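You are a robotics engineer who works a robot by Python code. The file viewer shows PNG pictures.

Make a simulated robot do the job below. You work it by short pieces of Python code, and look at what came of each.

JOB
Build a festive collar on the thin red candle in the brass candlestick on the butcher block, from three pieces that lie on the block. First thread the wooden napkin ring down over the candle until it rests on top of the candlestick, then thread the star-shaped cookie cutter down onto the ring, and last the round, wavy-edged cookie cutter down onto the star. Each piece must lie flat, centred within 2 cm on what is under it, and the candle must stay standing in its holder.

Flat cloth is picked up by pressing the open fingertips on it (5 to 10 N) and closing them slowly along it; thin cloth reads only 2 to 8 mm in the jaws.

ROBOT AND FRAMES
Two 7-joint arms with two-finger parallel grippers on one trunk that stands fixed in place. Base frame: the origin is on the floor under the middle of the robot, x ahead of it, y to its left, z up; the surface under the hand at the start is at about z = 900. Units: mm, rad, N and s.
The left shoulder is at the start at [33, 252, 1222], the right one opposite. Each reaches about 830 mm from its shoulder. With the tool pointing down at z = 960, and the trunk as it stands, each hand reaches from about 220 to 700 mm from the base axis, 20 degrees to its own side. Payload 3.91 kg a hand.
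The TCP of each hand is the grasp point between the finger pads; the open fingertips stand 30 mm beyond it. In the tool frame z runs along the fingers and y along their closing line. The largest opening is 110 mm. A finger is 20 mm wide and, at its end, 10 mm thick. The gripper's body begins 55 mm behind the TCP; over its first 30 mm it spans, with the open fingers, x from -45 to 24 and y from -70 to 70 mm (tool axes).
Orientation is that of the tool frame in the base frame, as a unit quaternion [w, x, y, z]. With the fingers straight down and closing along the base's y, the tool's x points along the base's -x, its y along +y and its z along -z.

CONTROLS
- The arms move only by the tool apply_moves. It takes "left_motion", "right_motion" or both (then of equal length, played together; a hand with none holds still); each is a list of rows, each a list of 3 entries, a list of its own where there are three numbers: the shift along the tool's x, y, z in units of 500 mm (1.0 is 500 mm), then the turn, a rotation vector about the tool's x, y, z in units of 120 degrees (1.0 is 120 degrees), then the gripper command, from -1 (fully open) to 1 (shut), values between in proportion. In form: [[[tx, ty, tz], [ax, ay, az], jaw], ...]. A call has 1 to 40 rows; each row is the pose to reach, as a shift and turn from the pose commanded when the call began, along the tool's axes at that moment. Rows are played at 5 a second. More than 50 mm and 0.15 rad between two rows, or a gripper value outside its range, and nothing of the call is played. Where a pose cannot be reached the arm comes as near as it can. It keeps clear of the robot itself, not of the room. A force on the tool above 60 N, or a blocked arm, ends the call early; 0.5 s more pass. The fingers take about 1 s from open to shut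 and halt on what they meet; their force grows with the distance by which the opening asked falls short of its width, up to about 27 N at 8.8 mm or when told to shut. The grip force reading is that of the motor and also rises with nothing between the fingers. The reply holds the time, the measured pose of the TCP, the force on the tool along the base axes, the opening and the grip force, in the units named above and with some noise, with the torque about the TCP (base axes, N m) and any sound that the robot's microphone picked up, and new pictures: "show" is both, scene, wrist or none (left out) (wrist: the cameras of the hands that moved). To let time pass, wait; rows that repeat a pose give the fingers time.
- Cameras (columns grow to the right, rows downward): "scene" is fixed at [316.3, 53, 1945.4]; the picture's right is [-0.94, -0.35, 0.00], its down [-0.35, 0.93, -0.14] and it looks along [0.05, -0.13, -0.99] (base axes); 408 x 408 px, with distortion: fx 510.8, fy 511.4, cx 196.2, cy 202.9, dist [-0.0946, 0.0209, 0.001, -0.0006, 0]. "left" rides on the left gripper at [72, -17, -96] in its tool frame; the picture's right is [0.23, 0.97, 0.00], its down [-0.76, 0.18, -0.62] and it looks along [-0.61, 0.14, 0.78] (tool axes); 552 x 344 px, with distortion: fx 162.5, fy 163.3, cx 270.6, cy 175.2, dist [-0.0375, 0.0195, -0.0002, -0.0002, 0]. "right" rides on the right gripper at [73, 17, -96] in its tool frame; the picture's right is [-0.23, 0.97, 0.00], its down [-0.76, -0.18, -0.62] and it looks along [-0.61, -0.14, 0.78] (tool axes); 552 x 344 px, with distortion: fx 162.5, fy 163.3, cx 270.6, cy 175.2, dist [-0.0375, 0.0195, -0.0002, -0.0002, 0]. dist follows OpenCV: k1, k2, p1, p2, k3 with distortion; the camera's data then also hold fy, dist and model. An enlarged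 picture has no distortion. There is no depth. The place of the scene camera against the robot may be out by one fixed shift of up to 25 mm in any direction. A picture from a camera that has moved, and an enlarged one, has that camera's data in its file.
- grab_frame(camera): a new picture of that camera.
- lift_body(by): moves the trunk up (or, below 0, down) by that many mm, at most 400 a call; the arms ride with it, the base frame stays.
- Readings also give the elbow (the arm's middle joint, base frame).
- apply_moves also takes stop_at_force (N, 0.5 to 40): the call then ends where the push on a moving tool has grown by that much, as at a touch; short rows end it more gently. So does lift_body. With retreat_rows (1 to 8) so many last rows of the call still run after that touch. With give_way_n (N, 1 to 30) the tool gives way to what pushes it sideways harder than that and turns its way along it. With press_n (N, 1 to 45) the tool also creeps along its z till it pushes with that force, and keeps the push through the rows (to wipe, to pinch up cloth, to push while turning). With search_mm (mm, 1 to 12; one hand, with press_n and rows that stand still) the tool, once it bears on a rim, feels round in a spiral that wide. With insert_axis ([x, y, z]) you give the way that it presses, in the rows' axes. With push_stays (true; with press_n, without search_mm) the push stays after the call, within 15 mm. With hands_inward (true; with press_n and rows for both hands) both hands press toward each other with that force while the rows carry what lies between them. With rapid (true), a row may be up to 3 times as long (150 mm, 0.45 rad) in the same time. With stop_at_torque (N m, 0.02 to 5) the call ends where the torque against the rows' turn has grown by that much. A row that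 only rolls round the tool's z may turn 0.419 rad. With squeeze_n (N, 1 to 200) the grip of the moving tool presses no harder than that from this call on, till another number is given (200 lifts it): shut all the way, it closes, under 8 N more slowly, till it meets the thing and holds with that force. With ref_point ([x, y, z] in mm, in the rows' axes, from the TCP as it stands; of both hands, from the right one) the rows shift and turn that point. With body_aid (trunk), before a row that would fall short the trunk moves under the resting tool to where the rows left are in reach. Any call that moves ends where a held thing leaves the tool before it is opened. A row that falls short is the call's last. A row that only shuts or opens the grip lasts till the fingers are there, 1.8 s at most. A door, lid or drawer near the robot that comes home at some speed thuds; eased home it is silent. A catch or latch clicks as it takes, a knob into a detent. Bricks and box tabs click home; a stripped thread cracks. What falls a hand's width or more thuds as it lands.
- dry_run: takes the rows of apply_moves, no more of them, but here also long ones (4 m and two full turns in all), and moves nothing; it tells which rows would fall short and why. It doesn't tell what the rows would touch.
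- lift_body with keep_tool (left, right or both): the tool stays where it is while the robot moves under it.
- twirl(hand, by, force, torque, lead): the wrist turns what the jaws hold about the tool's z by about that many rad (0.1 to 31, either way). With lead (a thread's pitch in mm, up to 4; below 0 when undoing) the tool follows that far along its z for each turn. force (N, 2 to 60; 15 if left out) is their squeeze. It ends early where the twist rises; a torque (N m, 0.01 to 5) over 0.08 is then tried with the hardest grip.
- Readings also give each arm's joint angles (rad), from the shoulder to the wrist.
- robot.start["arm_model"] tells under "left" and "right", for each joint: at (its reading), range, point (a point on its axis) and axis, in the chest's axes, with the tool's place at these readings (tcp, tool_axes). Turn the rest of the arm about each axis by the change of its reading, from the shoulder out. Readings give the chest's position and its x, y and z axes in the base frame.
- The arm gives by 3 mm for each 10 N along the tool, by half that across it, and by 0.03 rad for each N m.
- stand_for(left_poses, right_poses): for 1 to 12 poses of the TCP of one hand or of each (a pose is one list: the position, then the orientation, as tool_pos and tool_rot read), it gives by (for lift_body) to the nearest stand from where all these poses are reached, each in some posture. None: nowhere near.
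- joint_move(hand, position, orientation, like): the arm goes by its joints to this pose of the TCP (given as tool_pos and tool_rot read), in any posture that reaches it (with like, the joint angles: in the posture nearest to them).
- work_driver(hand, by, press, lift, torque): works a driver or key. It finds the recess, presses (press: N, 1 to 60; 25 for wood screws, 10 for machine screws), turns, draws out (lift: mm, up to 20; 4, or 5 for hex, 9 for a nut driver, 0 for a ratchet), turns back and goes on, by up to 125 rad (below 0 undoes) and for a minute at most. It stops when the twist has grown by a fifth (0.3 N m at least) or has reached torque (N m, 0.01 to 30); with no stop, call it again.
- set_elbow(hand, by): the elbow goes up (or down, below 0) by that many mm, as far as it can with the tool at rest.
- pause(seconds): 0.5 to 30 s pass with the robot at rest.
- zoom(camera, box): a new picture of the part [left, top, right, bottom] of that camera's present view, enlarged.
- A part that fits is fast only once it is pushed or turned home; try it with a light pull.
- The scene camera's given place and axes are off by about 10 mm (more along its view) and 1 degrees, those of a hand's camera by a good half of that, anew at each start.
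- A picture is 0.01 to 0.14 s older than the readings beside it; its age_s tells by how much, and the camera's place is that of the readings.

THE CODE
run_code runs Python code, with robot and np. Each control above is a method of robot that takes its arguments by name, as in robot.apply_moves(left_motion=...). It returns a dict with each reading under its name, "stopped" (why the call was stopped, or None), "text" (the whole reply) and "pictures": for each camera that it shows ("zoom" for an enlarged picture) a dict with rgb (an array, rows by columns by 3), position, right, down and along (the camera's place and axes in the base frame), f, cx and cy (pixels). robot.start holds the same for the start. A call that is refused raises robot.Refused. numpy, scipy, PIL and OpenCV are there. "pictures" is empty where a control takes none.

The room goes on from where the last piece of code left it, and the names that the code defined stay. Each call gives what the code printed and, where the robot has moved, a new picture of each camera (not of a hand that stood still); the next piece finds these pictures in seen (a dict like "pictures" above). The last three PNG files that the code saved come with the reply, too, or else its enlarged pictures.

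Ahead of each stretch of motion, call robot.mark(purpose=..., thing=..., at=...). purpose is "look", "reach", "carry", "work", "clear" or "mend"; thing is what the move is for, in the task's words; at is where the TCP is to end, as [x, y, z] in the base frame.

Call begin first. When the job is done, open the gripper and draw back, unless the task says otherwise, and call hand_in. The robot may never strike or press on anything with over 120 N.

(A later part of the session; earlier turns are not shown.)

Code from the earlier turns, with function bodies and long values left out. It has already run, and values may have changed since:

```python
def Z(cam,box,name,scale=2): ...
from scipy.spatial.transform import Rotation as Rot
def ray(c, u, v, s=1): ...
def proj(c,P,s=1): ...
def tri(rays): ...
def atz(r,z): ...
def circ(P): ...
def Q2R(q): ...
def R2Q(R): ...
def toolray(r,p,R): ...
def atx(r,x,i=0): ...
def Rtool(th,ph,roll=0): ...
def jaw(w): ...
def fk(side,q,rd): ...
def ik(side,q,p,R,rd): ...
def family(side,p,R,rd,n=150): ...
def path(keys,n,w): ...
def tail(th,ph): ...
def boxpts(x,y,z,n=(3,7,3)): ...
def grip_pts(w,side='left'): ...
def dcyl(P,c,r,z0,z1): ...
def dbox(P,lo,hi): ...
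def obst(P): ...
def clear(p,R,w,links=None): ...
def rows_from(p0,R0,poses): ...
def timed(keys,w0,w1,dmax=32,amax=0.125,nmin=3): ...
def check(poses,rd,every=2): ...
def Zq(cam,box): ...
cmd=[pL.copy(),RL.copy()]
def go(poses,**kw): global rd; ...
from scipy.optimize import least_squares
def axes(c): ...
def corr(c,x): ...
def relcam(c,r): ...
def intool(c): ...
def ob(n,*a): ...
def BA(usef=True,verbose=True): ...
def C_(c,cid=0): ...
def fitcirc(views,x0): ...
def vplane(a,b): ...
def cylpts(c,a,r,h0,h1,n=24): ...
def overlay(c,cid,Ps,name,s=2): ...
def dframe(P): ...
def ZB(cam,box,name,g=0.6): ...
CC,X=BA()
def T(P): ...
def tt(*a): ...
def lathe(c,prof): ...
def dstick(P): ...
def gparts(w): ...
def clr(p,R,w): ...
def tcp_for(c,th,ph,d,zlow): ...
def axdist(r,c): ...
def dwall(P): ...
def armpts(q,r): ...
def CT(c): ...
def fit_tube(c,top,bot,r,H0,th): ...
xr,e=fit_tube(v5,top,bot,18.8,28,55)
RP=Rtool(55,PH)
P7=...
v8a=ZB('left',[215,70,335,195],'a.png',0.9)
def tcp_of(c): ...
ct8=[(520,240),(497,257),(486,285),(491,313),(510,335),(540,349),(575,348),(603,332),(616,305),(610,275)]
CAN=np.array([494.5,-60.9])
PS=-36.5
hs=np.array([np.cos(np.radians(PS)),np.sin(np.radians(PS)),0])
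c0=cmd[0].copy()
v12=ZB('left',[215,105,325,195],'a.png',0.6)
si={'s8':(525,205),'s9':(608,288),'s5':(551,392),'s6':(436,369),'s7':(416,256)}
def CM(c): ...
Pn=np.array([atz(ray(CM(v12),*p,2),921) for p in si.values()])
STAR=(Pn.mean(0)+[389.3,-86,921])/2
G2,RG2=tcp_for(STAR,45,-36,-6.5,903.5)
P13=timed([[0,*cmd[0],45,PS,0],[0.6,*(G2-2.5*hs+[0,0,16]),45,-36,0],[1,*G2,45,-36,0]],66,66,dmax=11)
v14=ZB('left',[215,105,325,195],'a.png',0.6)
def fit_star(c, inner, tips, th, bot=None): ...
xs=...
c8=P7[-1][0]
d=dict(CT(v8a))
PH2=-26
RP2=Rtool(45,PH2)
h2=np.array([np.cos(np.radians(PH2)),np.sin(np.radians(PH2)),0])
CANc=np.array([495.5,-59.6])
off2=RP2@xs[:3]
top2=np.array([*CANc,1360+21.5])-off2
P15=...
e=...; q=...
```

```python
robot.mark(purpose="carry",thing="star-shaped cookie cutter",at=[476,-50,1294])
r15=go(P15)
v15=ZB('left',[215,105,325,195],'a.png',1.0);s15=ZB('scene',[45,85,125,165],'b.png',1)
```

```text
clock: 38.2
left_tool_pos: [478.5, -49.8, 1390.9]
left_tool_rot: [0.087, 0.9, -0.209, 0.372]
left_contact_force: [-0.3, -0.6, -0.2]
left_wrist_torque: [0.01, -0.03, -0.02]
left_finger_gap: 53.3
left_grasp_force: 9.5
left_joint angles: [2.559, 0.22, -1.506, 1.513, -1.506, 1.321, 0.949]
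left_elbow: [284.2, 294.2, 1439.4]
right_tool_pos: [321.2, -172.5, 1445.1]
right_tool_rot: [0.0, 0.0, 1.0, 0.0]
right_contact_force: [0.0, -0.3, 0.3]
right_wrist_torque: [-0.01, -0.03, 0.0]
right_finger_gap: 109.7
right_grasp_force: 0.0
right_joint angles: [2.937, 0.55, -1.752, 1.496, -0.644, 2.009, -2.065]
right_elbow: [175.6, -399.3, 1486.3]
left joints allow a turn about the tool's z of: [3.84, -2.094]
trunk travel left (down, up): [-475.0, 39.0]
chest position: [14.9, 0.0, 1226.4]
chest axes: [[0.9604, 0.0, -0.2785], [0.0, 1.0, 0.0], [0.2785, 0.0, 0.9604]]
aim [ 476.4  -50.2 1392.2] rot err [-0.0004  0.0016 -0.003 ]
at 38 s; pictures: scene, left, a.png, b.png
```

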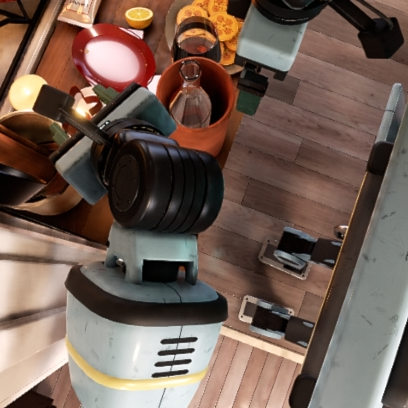

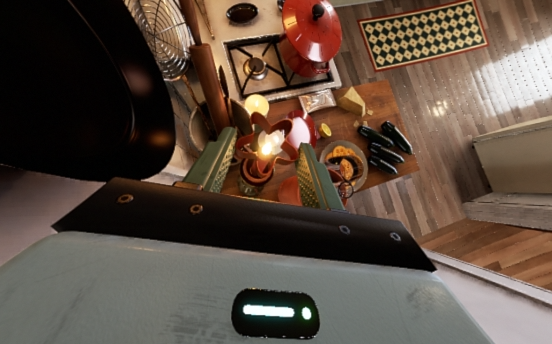

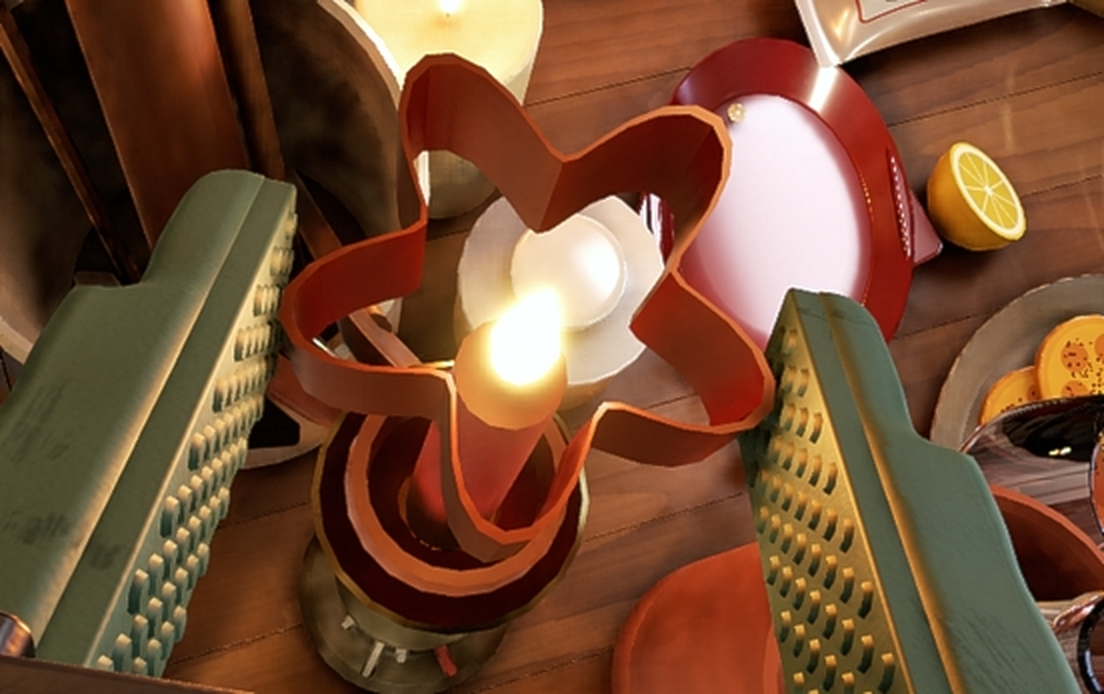

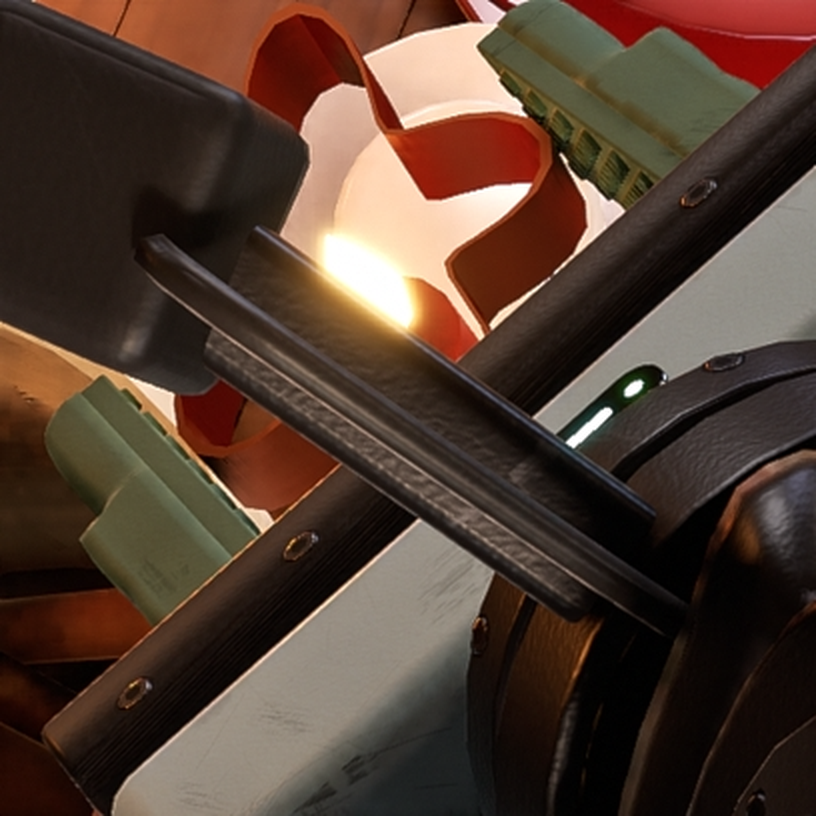

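```python
ct15=[(490,323),(470,335),(456,362),(457,392),(476,417),(510,430),(542,422),(562,398),(567,370)]
for zz in (1344,1347,1350): print(zz,circ([atz(ray(CM(v15),*p,2),zz) for p in ct15]))
print('dish',circ([atz(ray(CM(v15),*p,2),1229) for p in [(340,415),(318,460),(311,505),(322,555),(360,603),(420,631),(485,632),(540,603),(578,552),(589,495)]]))
print('ring',circ([atz(ray(CM(v15),*p,2),1261.7) for p in [(383,420),(366,470),(372,515),(400,552),(440,568),(480,567)]]))
print('star',(cmd[0]+cmd[1]@xs[:3]).round(1),tcp_of(v15)[0])
```

```text
1344 (array([495., -60.]), np.float64(7.6), np.float64(0.1))
1347 (array([494.3, -59.5]), np.float64(7.4), np.float64(0.1))
1350 (array([493.8, -59. ]), np.float64(7.3), np.float64(0.1))
dish (array([494.8, -59.2]), np.float64(31.0), np.float64(0.4))
ring (array([494.4, -58. ]), np.float64(18.3), np.float64(0.3))
star [ 495.5  -59.6 1381.5] [ 476.43456596  -51.88785434 1391.67030395]
at 38 s; pictures: none, as the robot has not moved
```

```python
x0,y0,z0=cmd[0];xa,ya=x0-0.9,y0+0.3
zs_=list(np.linspace(z0,1302,20)[1:])+[1299.5]+list(np.arange(1298,1288,-1.2))
P16=[(np.array([x0+(xa-x0)*min(1,(i+1)/2),y0+(ya-y0)*min(1,(i+1)/2),z_]),RP2,0) for i,z_ in enumerate(zs_)]
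r16=go(P16,stop_at_force=2.5)
cmd[0]=np.array([xa,ya,rd['left_tool_pos'][2]]);cmd[1]=RP2
v16=ZB('left',[215,105,325,195],'a.png',0.7);r16v=ZB('right',[300,140,370,195],'b.png',0.8);s16=ZB('scene',[65,100,135,170],'c.png',0.8);print(tcp_of(v16)[0])
```

```text
clock: 44.3
left_tool_pos: [476.6, -50.0, 1291.8]
left_tool_rot: [0.087, 0.9, -0.209, 0.372]
left_contact_force: [-0.9, 0.1, -0.1]
left_wrist_torque: [0.01, 0.03, -0.03]
left_finger_gap: 53.3
left_grasp_force: 9.6
left_joint angles: [2.475, 0.272, -1.632, 1.766, -1.667, 1.185, 1.162]
left_elbow: [302.6, 311.4, 1413.7]
right_tool_pos: [321.1, -172.4, 1445.0]
right_tool_rot: [0.0, 0.0, 1.0, 0.0]
right_contact_force: [-0.4, 0.1, -0.3]
right_wrist_torque: [-0.02, 0.05, 0.0]
right_finger_gap: 109.7
right_grasp_force: 0.1
right_joint angles: [2.937, 0.548, -1.752, 1.496, -0.644, 2.011, -2.065]
right_elbow: [179.2, -399.0, 1482.9]
left joints allow a turn about the tool's z of: [4.189, -2.269]
trunk travel left (down, up): [-475.0, 39.0]
chest position: [15.8, 0.1, 1225.0]
chest axes: [[0.9602, 0.0, -0.2794], [0.0, 1.0, 0.0], [0.2794, 0.0, 0.9602]]
stopped in row 28 (left hand): the force on the tool changed by as much as was asked; the commanded pose now lies on the row's line, as far along as the tool got
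aim [ 475.5  -49.9 1288.4] rot err [-0.0004  0.0016 -0.003 ]
[ 476.50179441  -52.07915842 1292.51251175]
at 44 s; pictures: scene, left, a.png, b.png, c.png
```

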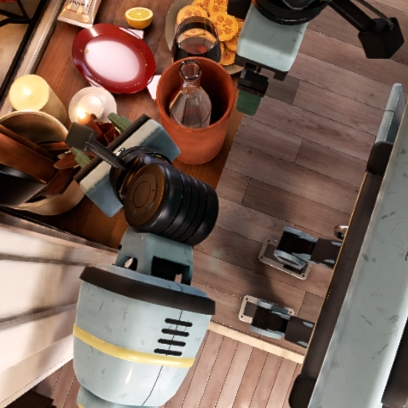

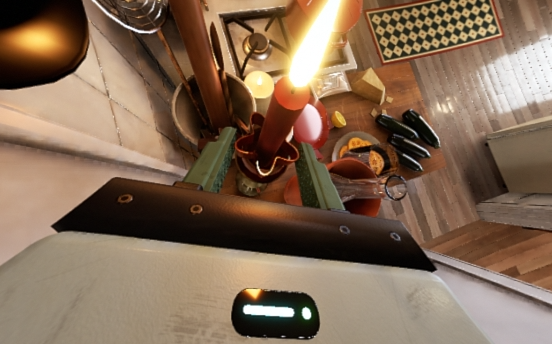

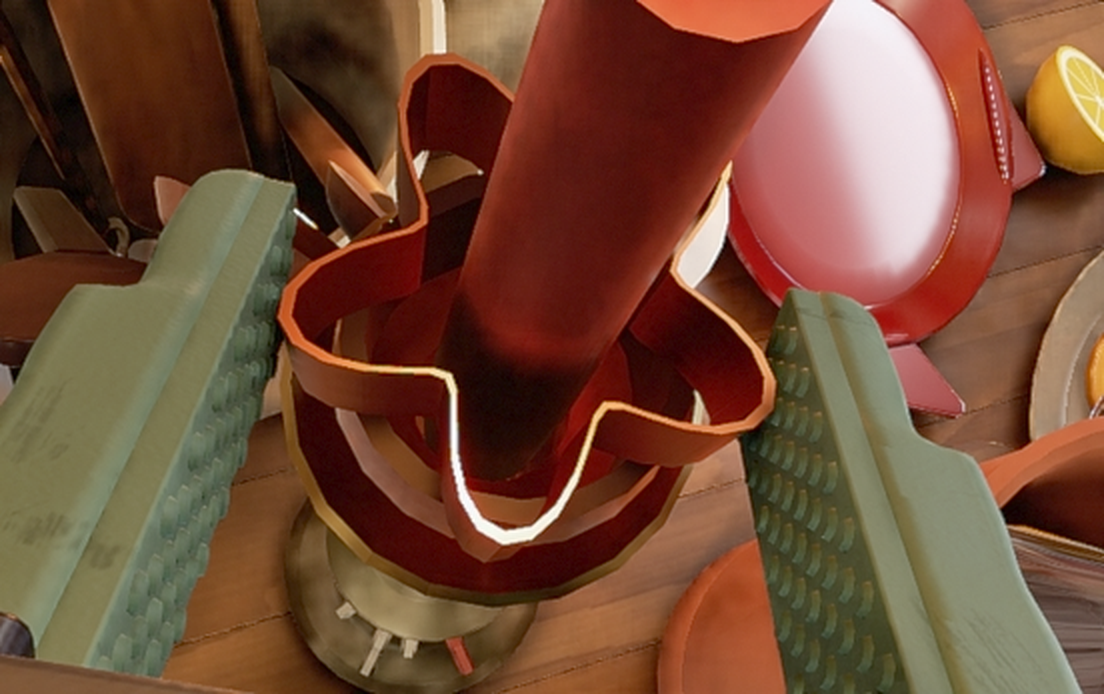

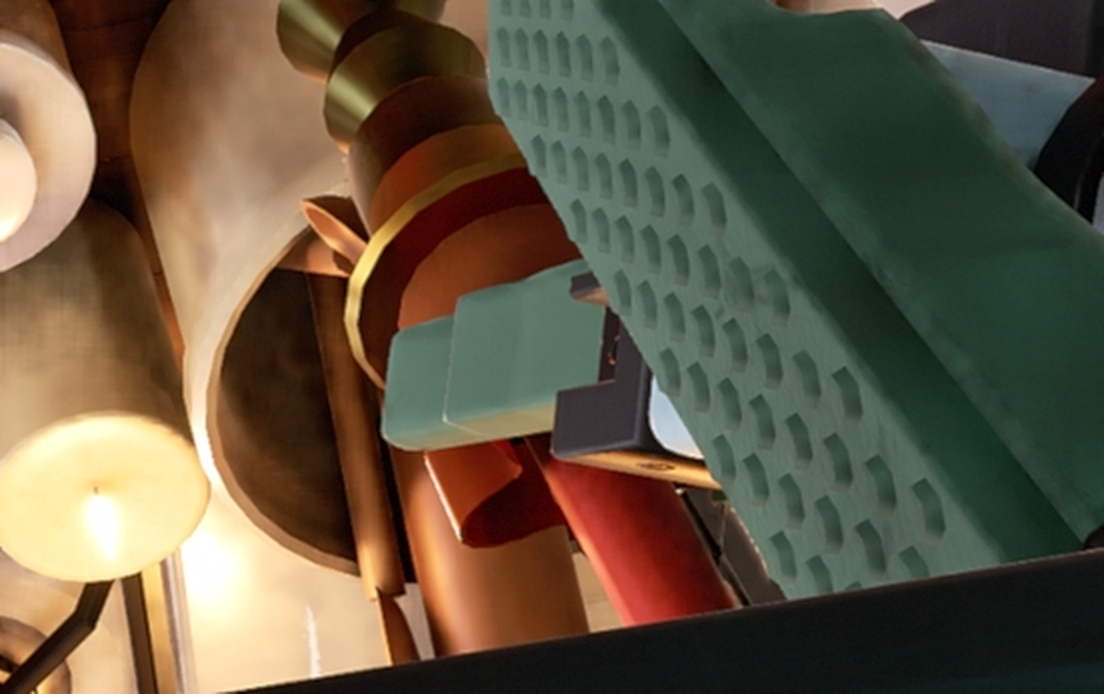

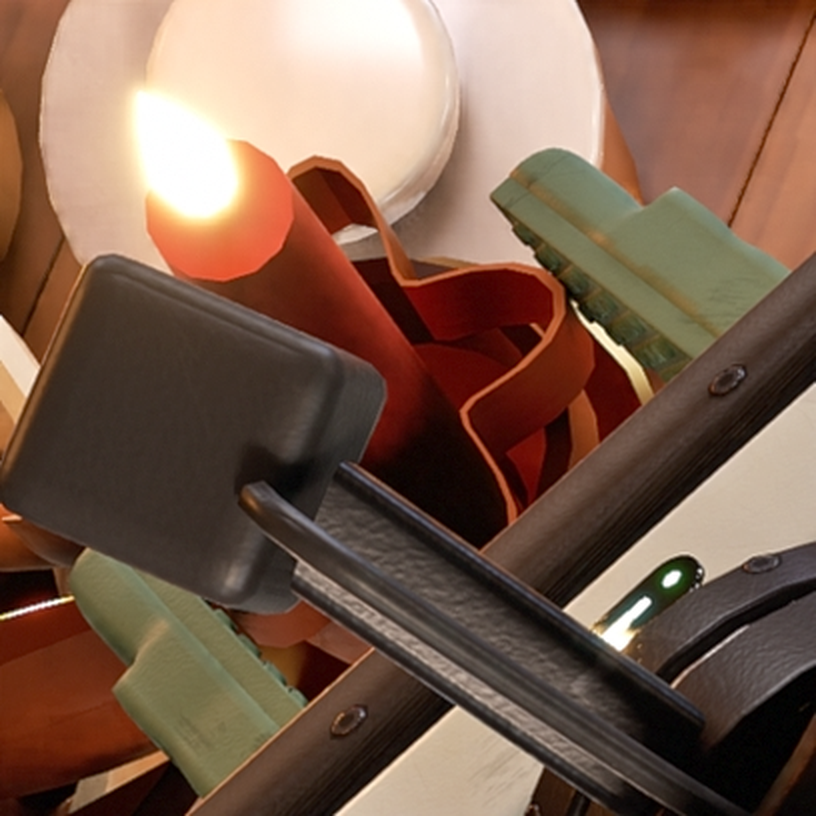

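```python
c1=cmd[0].copy();c1[2]=1292.3;cmd[0]=c1.copy()
WAV=np.mean([X[f'w{i}'] for i in range(12)],0);print(WAV)
PW=-15;hw=np.array([np.cos(np.radians(PW)),np.sin(np.radians(PW)),0])
G3,RG3=tcp_for(WAV,45,PW,0,903.5);pre3=G3-8*hw+[0,0,42]
Prel=[(c1,RP2,60),(c1,RP2,68),(c1,RP2,68)]
Pb=timed([[0,*c1,45,PH2,0],[0.4,*(c1-28*h2+[0,0,6]),45,PH2,0],[1,*(c1-72*h2+[0,0,2]),45,PH2+1,0]],68,68,dmax=22)
Pd=timed([[0,*Pb[-1][0],45,PH2+1,0],[0.4,375,6,1165,45,-21,0],[1,*pre3,45,PW,0]],68,68,dmax=32)
q=rd['left_joint angles'];mn={}
for p,R,w in Pb[2:]+Pd:
    q,e,P=ik('left',q,p,R,rd);c_=clear(p,R,w);c_['arm']=min(int(dframe(a)) for a in armpts(q,rd))
    mn={k:min(v,mn.get(k,999)) for k,v in c_.items()}
print(mn,q.round(2))
t=robot.dry_run(left_motion=rows_from(cmd[0],cmd[1],Pb+Pd+[(G3,RG3,68)]))['text'];print(t)
if t.startswith('every row') and min(mn.values())>15:
    robot.mark(purpose="clear",thing="star-shaped cookie cutter",at=Pb[-1][0].round().tolist())
    r17=go(Prel+Pb)
    v17=ZB('left',[220,70,330,170],'a.png',0.7)
    robot.mark(purpose="reach",thing="round, wavy-edged cookie cutter",at=G3.round().tolist())
    r18=go(Pd)
    v18=ZB('left',[215,105,325,195],'b.png',0.7);s18=ZB('scene',[65,100,135,170],'c.png',0.8)
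```

```text
[377.26252401  24.16231451 920.37336614]
{'frame': 34, 'stick': 51, 'candle': 35, 'cooler': 85, 'block': 47, 'rhand': 45, 'arm': 37} [ 2.05  0.19 -2.17  2.4  -2.58  1.46  2.2 ]
every row is in reach
clock: 46.6
left_tool_pos: [410.5, -18.9, 1293.7]
left_tool_rot: [0.086, 0.901, -0.201, 0.375]
left_contact_force: [1.1, -0.3, 0.1]
left_wrist_torque: [-0.01, 0.01, -0.01]
left_finger_gap: 67.6
left_grasp_force: 0.0
left_joint angles: [2.543, 0.38, -1.58, 2.019, -1.644, 1.258, 1.326]
left_elbow: [283.6, 346.7, 1426.5]
right_tool_pos: [321.1, -172.5, 1445.1]
right_tool_rot: [0.0, 0.0, 1.0, 0.0]
right_contact_force: [0.1, -0.2, 0.8]
right_wrist_torque: [-0.02, -0.03, 0.0]
right_finger_gap: 109.7
right_grasp_force: 0.0
right_joint angles: [2.937, 0.55, -1.752, 1.496, -0.644, 2.011, -2.065]
right_elbow: [179.2, -399.0, 1482.9]
left joints allow a turn about the tool's z of: [4.189, -1.92]
trunk travel left (down, up): [-475.0, 39.0]
chest position: [15.7, 0.0, 1225.0]
chest axes: [[0.9602, 0.0, -0.2793], [0.0, 1.0, 0.0], [0.2793, 0.0, 0.9602]]
aim [ 410.8  -18.4 1294.3] rot err [-0.0057 -0.0021 -0.0044]
clock: 49.6
left_tool_pos: [355.7, 29.4, 972.9]
left_tool_rot: [0.052, 0.916, -0.122, 0.379]
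left_contact_force: [-0.3, 0.1, -0.5]
left_wrist_torque: [-0.01, 0.0, 0.04]
left_finger_gap: 67.6
left_grasp_force: 0.0
left_joint angles: [2.033, 0.197, -2.164, 2.389, -2.594, 1.456, 2.185]
left_elbow: [360.7, 289.9, 1264.8]
right_tool_pos: [321.0, -172.5, 1445.2]
right_tool_rot: [0.0, 0.0, 1.0, 0.0]
right_contact_force: [-0.1, -0.2, -0.6]
right_wrist_torque: [0.01, 0.02, 0.0]
right_finger_gap: 109.7
right_grasp_force: 0.0
right_joint angles: [2.934, 0.55, -1.747, 1.496, -0.646, 2.011, -2.061]
right_elbow: [177.0, -402.2, 1482.9]
left joints allow a turn about the tool's z of: [1.396, -1.396]
trunk travel left (down, up): [-475.0, 39.0]
chest position: [15.5, 0.1, 1225.3]
chest axes: [[0.9605, 0.0, -0.2782], [0.0, 1.0, 0.0], [0.2782, 0.0, 0.9605]]
aim [355.9  29.9 973.8] rot err [-0.0026  0.0011 -0.0042]
at 50 s; pictures: scene, left, a.png, b.png, c.png
```

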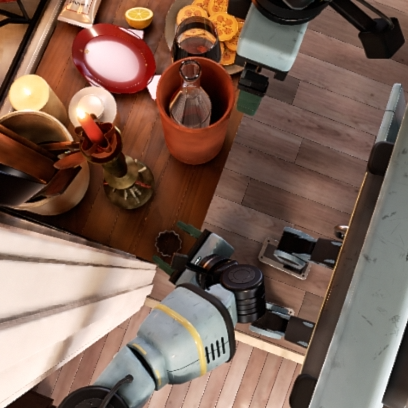

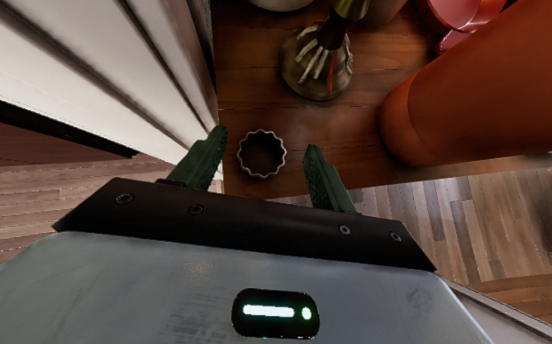

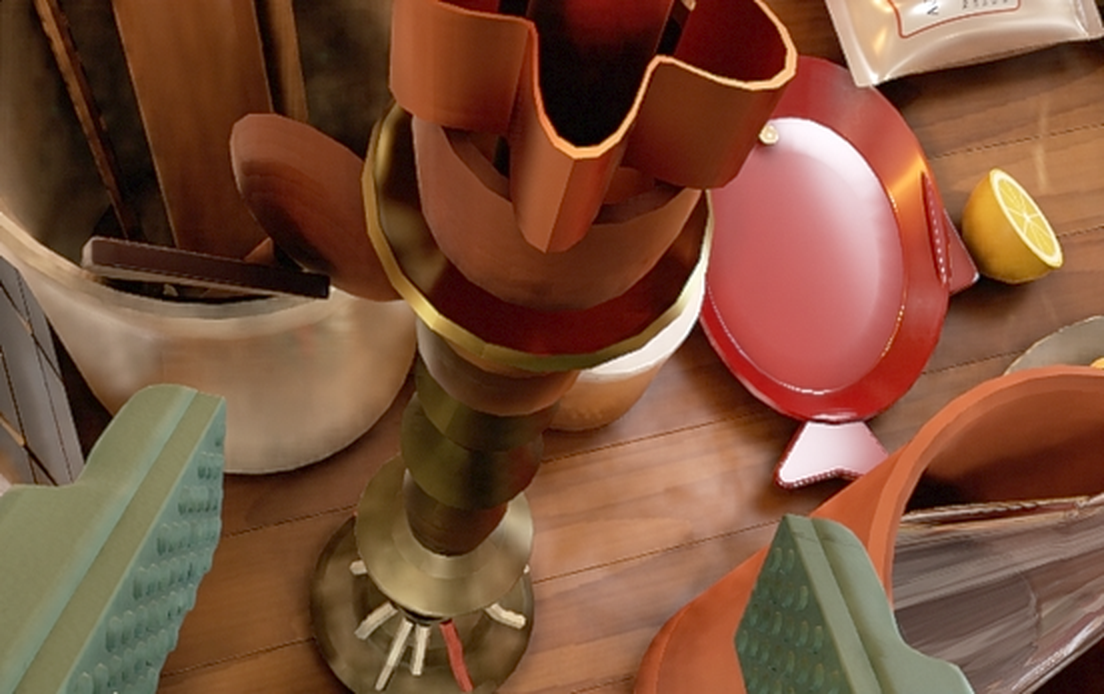

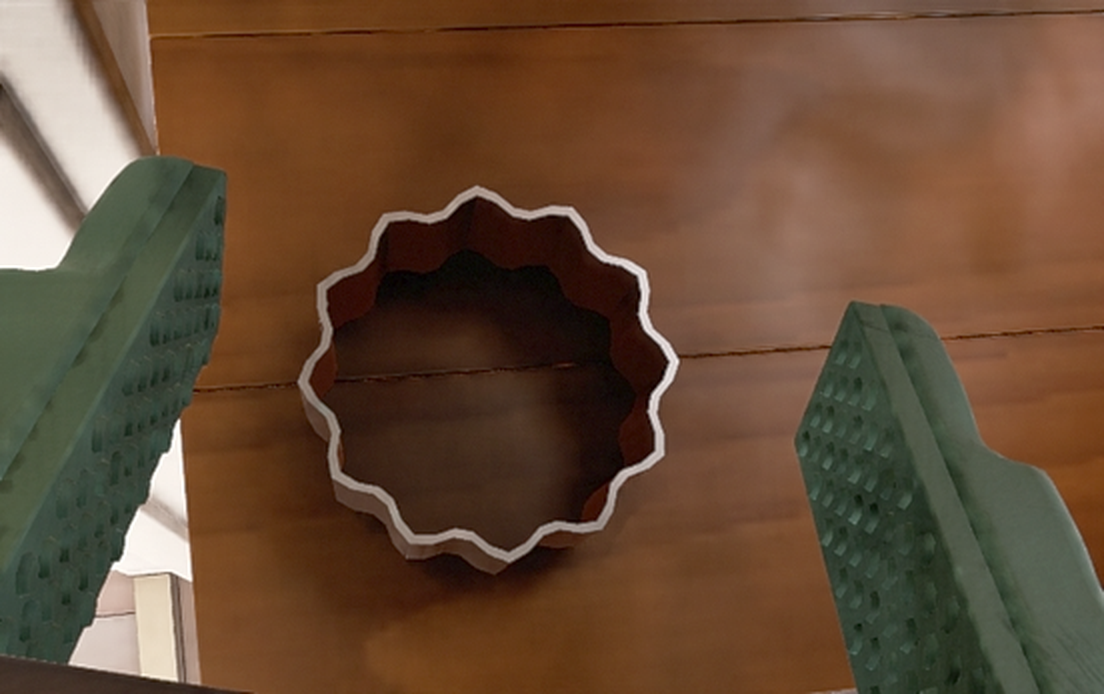

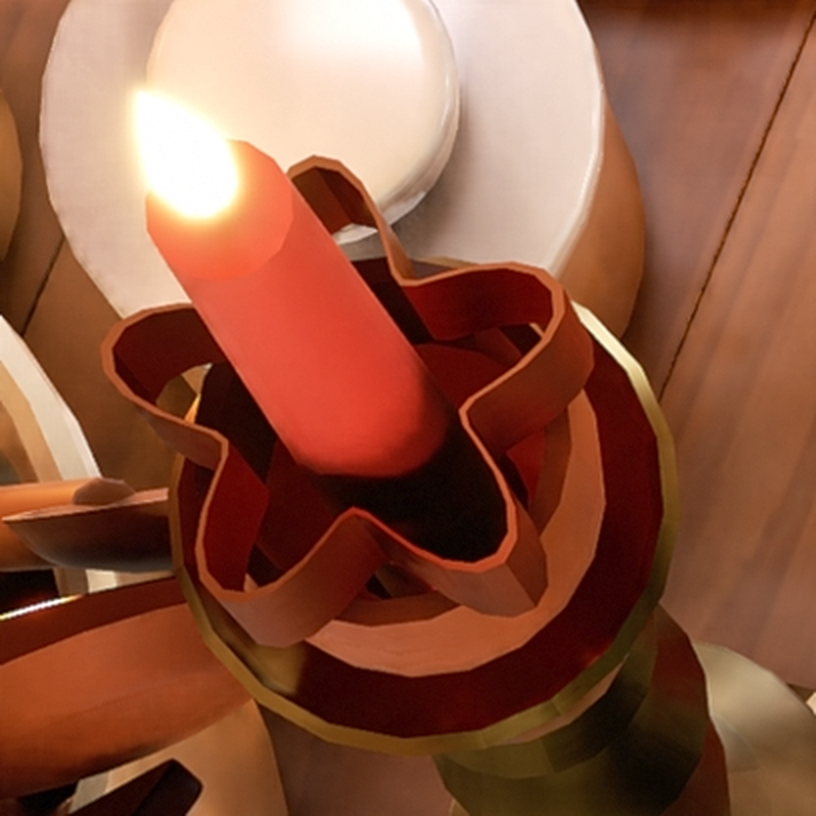

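```python
w18=[(477,190),(571,211),(642,273),(674,362),(660,454),(602,525),(508,559),(410,540),(336,476),(303,382),(322,287),(386,216)]
Pw=np.array([atz(ray(CM(v18),*p,2),920.5) for p in w18]);cw=circ(Pw);print(cw,np.degrees(np.arctan2(*(Pw[:,:2]-cw[0])[:,::-1].T)).round(1))
print('bottom',axdist(ray(CM(v18),466,249,2),atz(ray(CM(v18),477,195,2),920.5)[:2]))
W2=(cw[0]*2+WAV[:2])/3
if np.linalg.norm(W2-WAV[:2])<4:
    G3,RG3=tcp_for(W2,45,PW,0.5,903.8);print(G3)
    P19=timed([[0,*cmd[0],45,PW,0],[0.6,*(G3-2*hw+[0,0,16]),45,PW,0],[1,*G3,45,PW,0]],68,68,dmax=11)
    r19=go(P19)
    if rd['stopped'] is None and np.linalg.norm(rd['left_contact_force'])<3:
        r20=go([(G3,RG3,0)],squeeze_n=12)
    v20=ZB('left',[215,105,325,195],'a.png',0.7)
```

```text
(array([377.7,  25.6]), np.float64(25.8), np.float64(0.2)) [  -0.4  -30.6  -60.3  -90.7 -120.7 -149.9  179.1  148.9  119.7   89.3   59.2   29.2]
bottom (0.1, 898.1)
[364.37688354  28.65161602 932.08427125]
clock: 51.2
left_tool_pos: [365.1, 28.7, 931.5]
left_tool_rot: [0.051, 0.916, -0.121, 0.378]
left_contact_force: [0.4, -0.4, 0.9]
left_wrist_torque: [-0.02, -0.03, 0.04]
left_finger_gap: 67.6
left_grasp_force: 0.2
left_joint angles: [1.944, 0.178, -2.241, 2.302, -2.702, 1.426, 2.199]
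left_elbow: [367.3, 288.4, 1232.3]
right_tool_pos: [321.2, -172.7, 1445.0]
right_tool_rot: [0.0, 0.0, 1.0, 0.0]
right_contact_force: [0.4, -0.1, 0.3]
right_wrist_torque: [0.01, -0.02, -0.01]
right_finger_gap: 109.7
right_grasp_force: 0.1
right_joint angles: [2.932, 0.55, -1.747, 1.496, -0.646, 2.011, -2.061]
right_elbow: [177.0, -402.2, 1482.9]
left joints allow a turn about the tool's z of: [1.396, -1.222]
trunk travel left (down, up): [-475.0, 39.0]
chest position: [15.6, -0.1, 1225.5]
chest axes: [[0.9606, 0.0, -0.2779], [0.0, 1.0, 0.0001], [0.2779, -0.0001, 0.9606]]
aim [364.4  28.7 932.1] rot err [-0.0013  0.0028 -0.0017]
clock: 52.7
left_tool_pos: [365.0, 28.9, 931.4]
left_tool_rot: [0.051, 0.916, -0.122, 0.378]
left_contact_force: [0.2, 0.2, 0.1]
left_mean force: [-0.06, 0.11, 0.07]
left_wrist_torque: [-0.03, 0.0, -0.04]
left_finger_gap: 51.9
left_grasp_force: 10.5
left_joint angles: [1.944, 0.178, -2.241, 2.302, -2.704, 1.428, 2.197]
left_elbow: [367.3, 288.4, 1232.3]
right_tool_pos: [321.1, -172.5, 1445.1]
right_tool_rot: [0.0, 0.0, 1.0, 0.0]
right_contact_force: [0.6, -0.4, 0.4]
right_mean force: [0.08, -0.16, 0.18]
right_wrist_torque: [0.03, 0.0, 0.03]
right_finger_gap: 109.7
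right_grasp_force: 0.0
right_joint angles: [2.932, 0.55, -1.747, 1.496, -0.646, 2.011, -2.061]
right_elbow: [177.0, -402.2, 1482.9]
left joints allow a turn about the tool's z of: [1.396, -1.222]
trunk travel left (down, up): [-475.0, 39.0]
chest position: [15.5, 0.0, 1225.5]
chest axes: [[0.9606, 0.0, -0.2778], [0.0, 1.0, 0.0], [0.2778, 0.0, 0.9606]]
aim [364.4  28.7 932.1] rot err [-0.0005  0.0027 -0.0035]
at 53 s; pictures: scene, left, a.png
```

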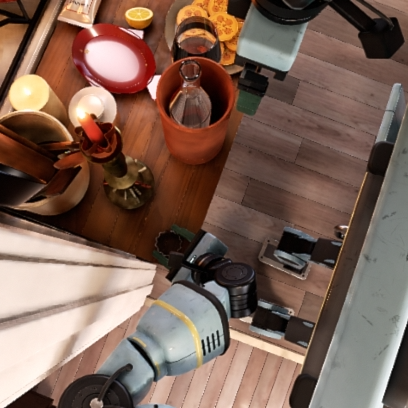

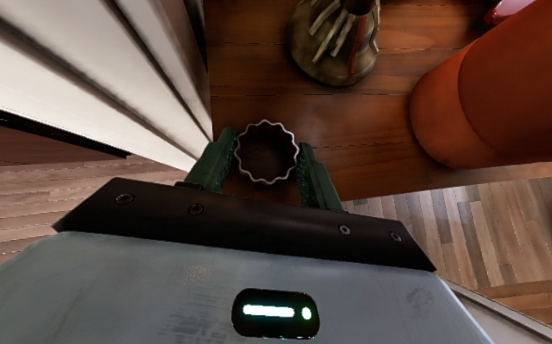

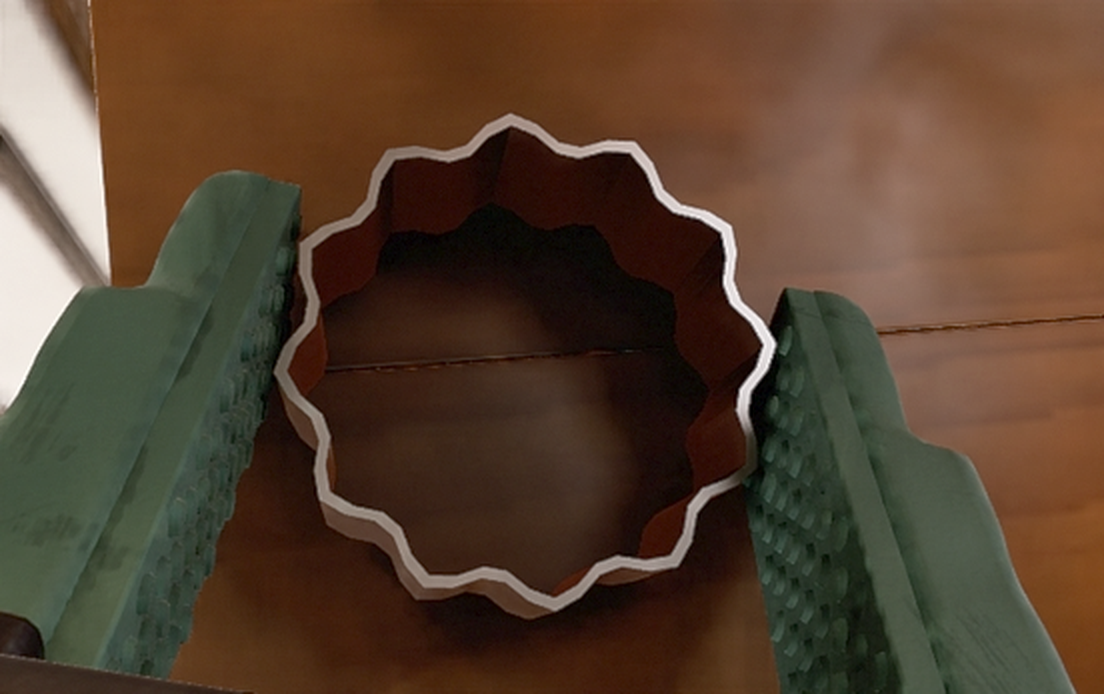

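```python
w20=[(511,120),(633,146),(726,226),(769,347),(749,470),(676,562),(555,605),(426,582),(326,497),(282,372),(305,246),(391,154)]
def fit_wavy(c,ps,th=45):
    Rb=Rtool(th,0).T;cam=CT(c);a=np.radians(15-30*np.arange(12));M=np.c_[25.8*np.cos(a),25.8*np.sin(a),np.zeros(12)]
    def f(x):
        R=Rb@Rot.from_rotvec(x[3:6]).as_matrix();r=[]
        for m,p in zip(M,ps):
            if p is not None: r+=list(proj(cam,x[:3]+R@m,2)[0]-p)
        return r+list(x[3:5]*200)
    s=least_squares(f,[5,0,20,0,0,0]);return s.x,np.abs(s.fun).max()
xw,e=fit_wavy(v20,w20);print(xw.round(3),e,(cmd[0]+cmd[1]@xw[:3]).round(1))
STc=c1+RP2@xs[:3];off3=RP2@xw[:3];top3=np.array([*STc[:2],1362+22])-off3;low3=np.array([*STc[:2],STc[2]+22+18])-off3;print(STc,top3,low3)
Pu=timed([[0,*G3,45,PW,0],[0.07,*(G3+[0,-1,35]),45,PW,0],[0.4,377,6,1150,45,-21,0],[0.66,400,-12,1310,45,PH2,0],[0.84,*(top3-50*h2+[0,0,2]),45,PH2,0],[0.93,*(top3-19*h2+[0,0,7]),45,PH2,0],[1,*top3,45,PH2,0]],0,0,dmax=30)
Pl=timed([[0,*top3,45,PH2,0],[1,*low3,45,PH2,0]],0,0,dmax=12)
q=rd['left_joint angles'];mn={}
for p,R,w in Pu:
    q,e,P=ik('left',q,p,R,rd);pc=cylpts(p+R@xw[:3],np.array([0,0,1.]),27,0,-22);c_=clear(p,R,52)
    c_['arm']=min(int(dframe(a)) for a in armpts(q,rd));c_['pc']=min(int(v) for k,v in obst(pc).items() if k!='block');c_['stack']=int(dcyl(pc,CAN,31,1220,1283).min())
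    mn={k:min(v,mn.get(k,999)) for k,v in c_.items()}
print(mn,len(Pu+Pl))
t=robot.dry_run(left_motion=rows_from(cmd[0],cmd[1],Pu+Pl))['text'];print(t)
if t.startswith('every row') and min(mn.values())>14:
    robot.mark(purpose="carry",thing="round, wavy-edged cookie cutter",at=(low3-[0,0,18]).round().tolist())
    r21=go(Pu+Pl)
    v21=ZB('left',[215,105,325,195],'a.png',0.7);s21=ZB('scene',[65,100,135,170],'b.png',0.8)
```

```text
[ 1.332  0.136 17.998  0.005 -0.008 -0.007] 3.8345221647906556 [377.5  25.  920.3]
[ 494.6         -59.3        1281.57547391] [ 482.37448846  -53.18578107 1395.78469927] [ 482.37448846  -53.18578107 1333.36017318]
{'frame': 34, 'stick': 64, 'candle': 26, 'cooler': 89, 'block': 17, 'rhand': 33, 'arm': 32, 'pc': 22, 'stack': 32} 28
every row is in reach
clock: 58.7
left_tool_pos: [483.2, -55.0, 1332.3]
left_tool_rot: [0.084, 0.901, -0.206, 0.372]
left_contact_force: [-0.8, -0.3, -0.6]
left_wrist_torque: [0.0, 0.01, -0.02]
left_finger_gap: 51.9
left_grasp_force: 10.7
left_joint angles: [2.538, 0.239, -1.614, 1.642, -1.567, 1.213, 1.063]
left_elbow: [291.8, 301.4, 1426.2]
right_tool_pos: [321.2, -172.5, 1445.1]
right_tool_rot: [0.0, 0.0, 1.0, 0.0]
right_contact_force: [0.1, -0.5, 0.8]
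right_wrist_torque: [0.01, -0.03, 0.0]
right_finger_gap: 109.7
right_grasp_force: 0.0
right_joint angles: [2.941, 0.548, -1.747, 1.492, -0.644, 2.014, -2.061]
right_elbow: [177.7, -399.8, 1480.7]
left joints allow a turn about the tool's z of: [4.014, -1.92]
trunk travel left (down, up): [-475.0, 39.0]
chest position: [15.2, -1.1, 1227.1]
chest axes: [[0.9594, 0.0, -0.2822], [0.0, 1.0, 0.0], [0.2822, 0.0, 0.9594]]
aim [ 482.4  -53.2 1333.4] rot err [0.0029 0.0016 0.005 ]
at 59 s; pictures: scene, left, a.png, b.png
```

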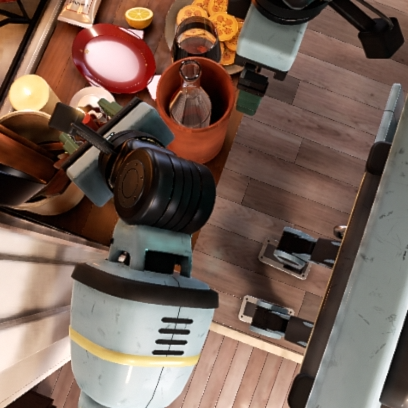

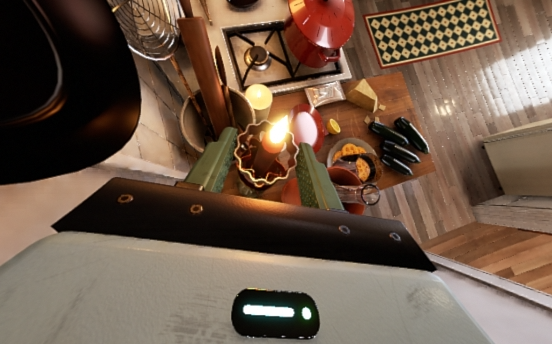

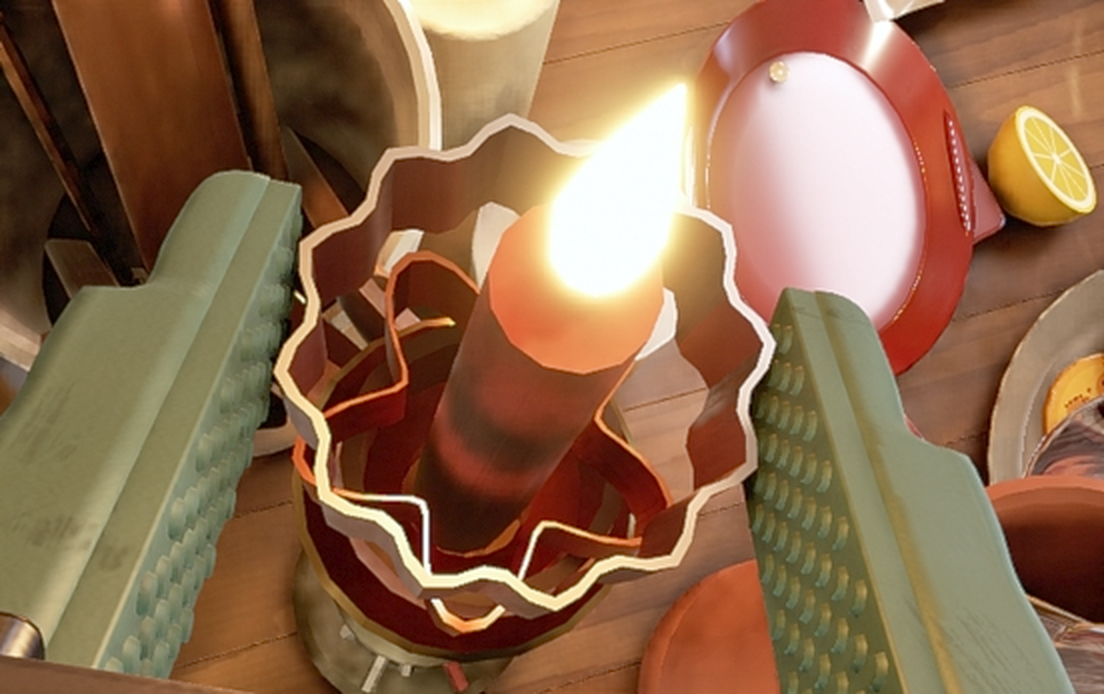

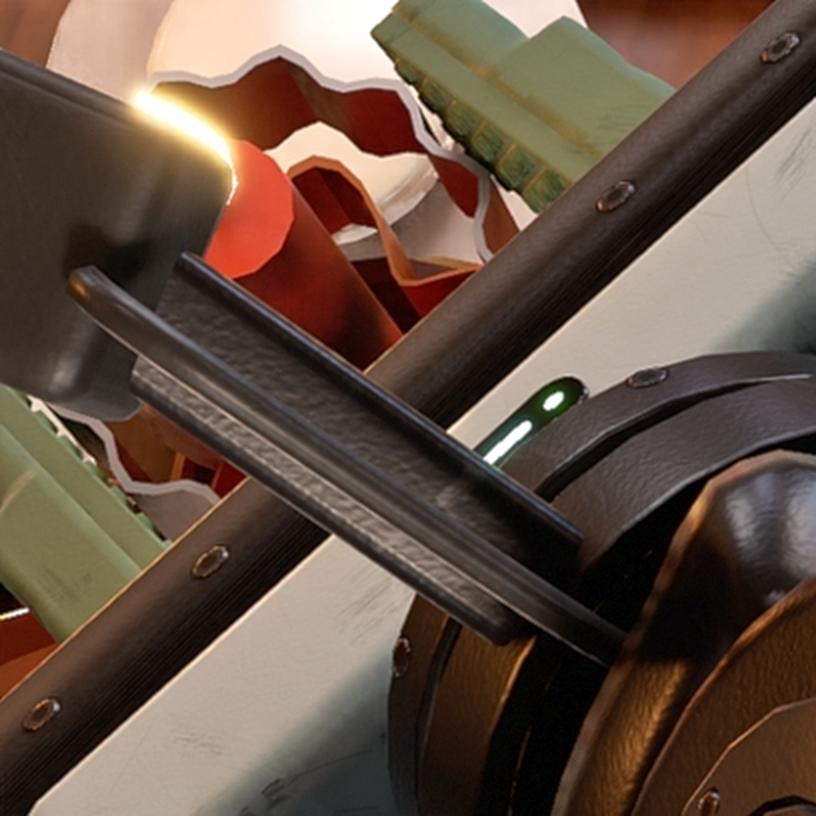

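```python
xs2,e=fit_star(v21,[None,(598,417),(546,524),(422,500),(405,382)],[(416,256),None,None,(469,627),(297,451)],45)
sc_=cmd[0]+cmd[1]@xs2[:3];wc_=cmd[0]+cmd[1]@xw[:3]
print(xs2.round(3),e,sc_.round(1),wc_.round(1))
Pn=np.array([atz(ray(CM(v21),*p,2),1281.6) for p in [(598,417),(546,524),(422,500),(405,382)]]);print(circ(Pn))
print(circ([atz(ray(CM(v21),*p,2),1347) for p in [(530,210),(503,235),(490,275),(494,315),(512,345),(545,367),(585,374),(622,364),(650,338),(663,298)]]))
```

```text
[-26.313   0.447  45.797  -0.      0.002  -0.002] 2.9569106318298735 [ 494.6  -59.6 1282.4] [ 494.6  -59.3 1321.6]
(array([494.6, -59.6]), np.float64(14.1), np.float64(0.1))
(array([494.2, -59.7]), np.float64(7.5), np.float64(0.2))
at 59 s; pictures: none, as the robot has not moved
```

```python
x0,y0,z0=cmd[0];y0-=0.2
zs_=[z0-3,z0-7,z0-10.5,z0-13]+list(np.arange(z0-14.3,z0-24,-1.1))
P22=[(np.array([x0,y0,z_]),RP2,0) for z_ in zs_]
r22=go(P22,stop_at_force=2.5)
cmd[0]=np.array([x0,y0,rd['left_tool_pos'][2]]);cmd[1]=RP2
v22=ZB('left',[215,105,325,195],'a.png',0.7);r22v=ZB('right',[300,140,370,195],'b.png',0.8);print(tcp_of(v22)[0])
```

```text
clock: 61.5
left_tool_pos: [482.4, -53.6, 1314.5]
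left_tool_rot: [0.085, 0.901, -0.207, 0.372]
left_contact_force: [-0.1, 0.2, 0.5]
left_wrist_torque: [0.0, 0.01, -0.01]
left_finger_gap: 51.9
left_grasp_force: 10.8
left_joint angles: [2.519, 0.248, -1.63, 1.686, -1.604, 1.194, 1.103]
left_elbow: [296.2, 305.3, 1421.1]
right_tool_pos: [321.1, -172.5, 1445.0]
right_tool_rot: [0.0, 0.0, 1.0, 0.0]
right_contact_force: [-0.6, -0.7, -0.8]
right_wrist_torque: [0.0, 0.0, -0.01]
right_finger_gap: 109.7
right_grasp_force: 0.0
right_joint angles: [2.939, 0.548, -1.747, 1.492, -0.644, 2.014, -2.061]
right_elbow: [177.7, -399.8, 1480.7]
left joints allow a turn about the tool's z of: [4.014, -1.92]
trunk travel left (down, up): [-474.0, 40.0]
chest position: [15.1, -1.1, 1227.1]
chest axes: [[0.9594, 0.0, -0.2821], [0.0, 1.0, 0.0], [0.2821, 0.0, 0.9594]]
stopped in row 12 (left hand): the force on the tool changed by as much as was asked; the commanded pose now lies on the row's line, as far along as the tool got
aim [ 482.4  -53.4 1310.3] rot err [0.0018 0.0019 0.0025]
[ 482.17349642  -53.60913509 1313.8395266 ]
at 61 s; pictures: scene, left, a.png, b.png
```

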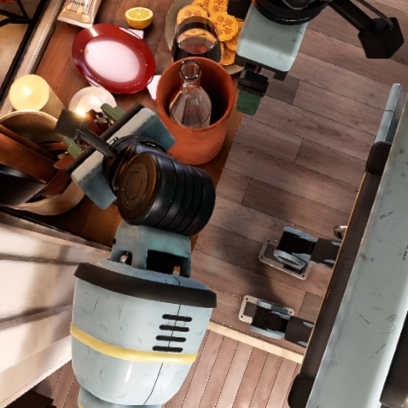

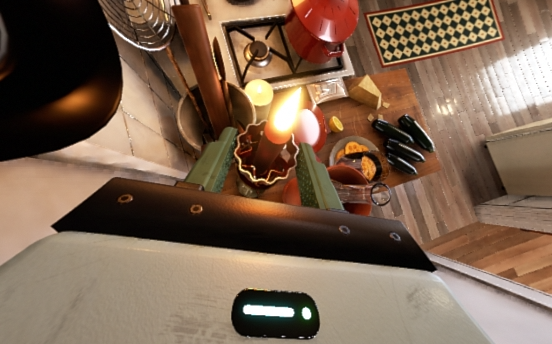

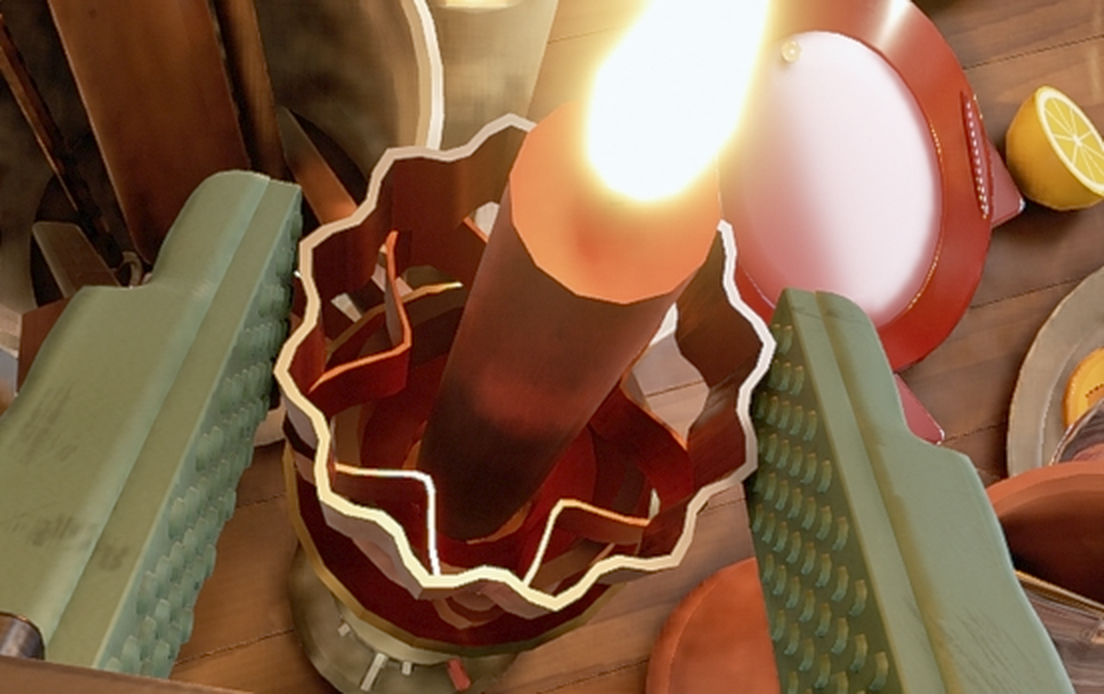

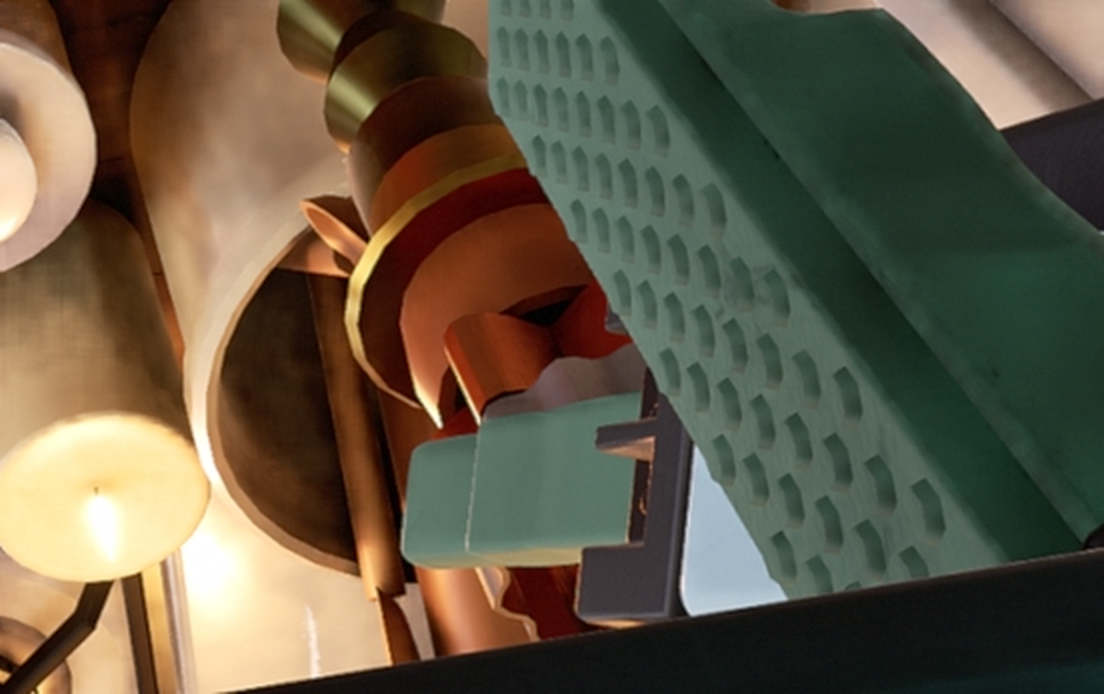

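```python
c2=cmd[0].copy()
Prel=[(c2,RP2,59),(c2,RP2,68),(c2,RP2,70)]
Pb=timed([[0,*c2,45,PH2,0],[0.3,*(c2-30*h2+[0,0,7]),45,PH2,0],[1,*(c2-135*h2+[0,6,14]),45,PH2,0]],70,110,dmax=26)
print([min(clear(p,R,w).values()) for p,R,w in Pb])
t=robot.dry_run(left_motion=rows_from(cmd[0],cmd[1],Pb))['text'];print(t)
if t.startswith('every row'):
    robot.mark(purpose="clear",thing="round, wavy-edged cookie cutter",at=Pb[-1][0].round().tolist())
    r23=go(Prel+Pb)
    v23=ZB('left',[225,5,345,110],'a.png',0.8);r23v=ZB('right',[300,140,370,195],'b.png',0.8);s23=ZB('scene',[65,100,135,170],'c.png',0.8)
```

```text
[25, 31, 33, 28, 22, 21, 26, 28]
every row is in reach
clock: 64.6
left_tool_pos: [362.4, 11.0, 1328.3]
left_tool_rot: [0.086, 0.9, -0.207, 0.373]
left_contact_force: [1.2, 0.3, 0.2]
left_wrist_torque: [-0.02, -0.02, -0.01]
left_finger_gap: 109.2
left_grasp_force: 0.1
left_joint angles: [2.667, 0.475, -1.511, 2.114, -1.485, 1.306, 1.316]
left_elbow: [247.5, 378.4, 1446.5]
right_tool_pos: [321.0, -172.5, 1445.1]
right_tool_rot: [0.0, 0.0, 1.0, 0.0]
right_contact_force: [-0.2, 0.7, -0.7]
right_wrist_torque: [-0.01, 0.0, -0.01]
right_finger_gap: 109.7
right_grasp_force: 0.0
right_joint angles: [2.939, 0.548, -1.747, 1.494, -0.644, 2.014, -2.061]
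right_elbow: [177.7, -399.8, 1480.7]
left joints allow a turn about the tool's z of: [4.189, -1.571]
trunk travel left (down, up): [-474.0, 40.0]
chest position: [14.9, -1.1, 1227.3]
chest axes: [[0.9596, 0.0, -0.2814], [0.0, 1.0, 0.0], [0.2814, 0.0, 0.9596]]
aim [ 361.    11.8 1328.5] rot err [-0.0006 -0.0003  0.0015]
at 65 s; pictures: scene, left, a.png, b.png, c.png
```

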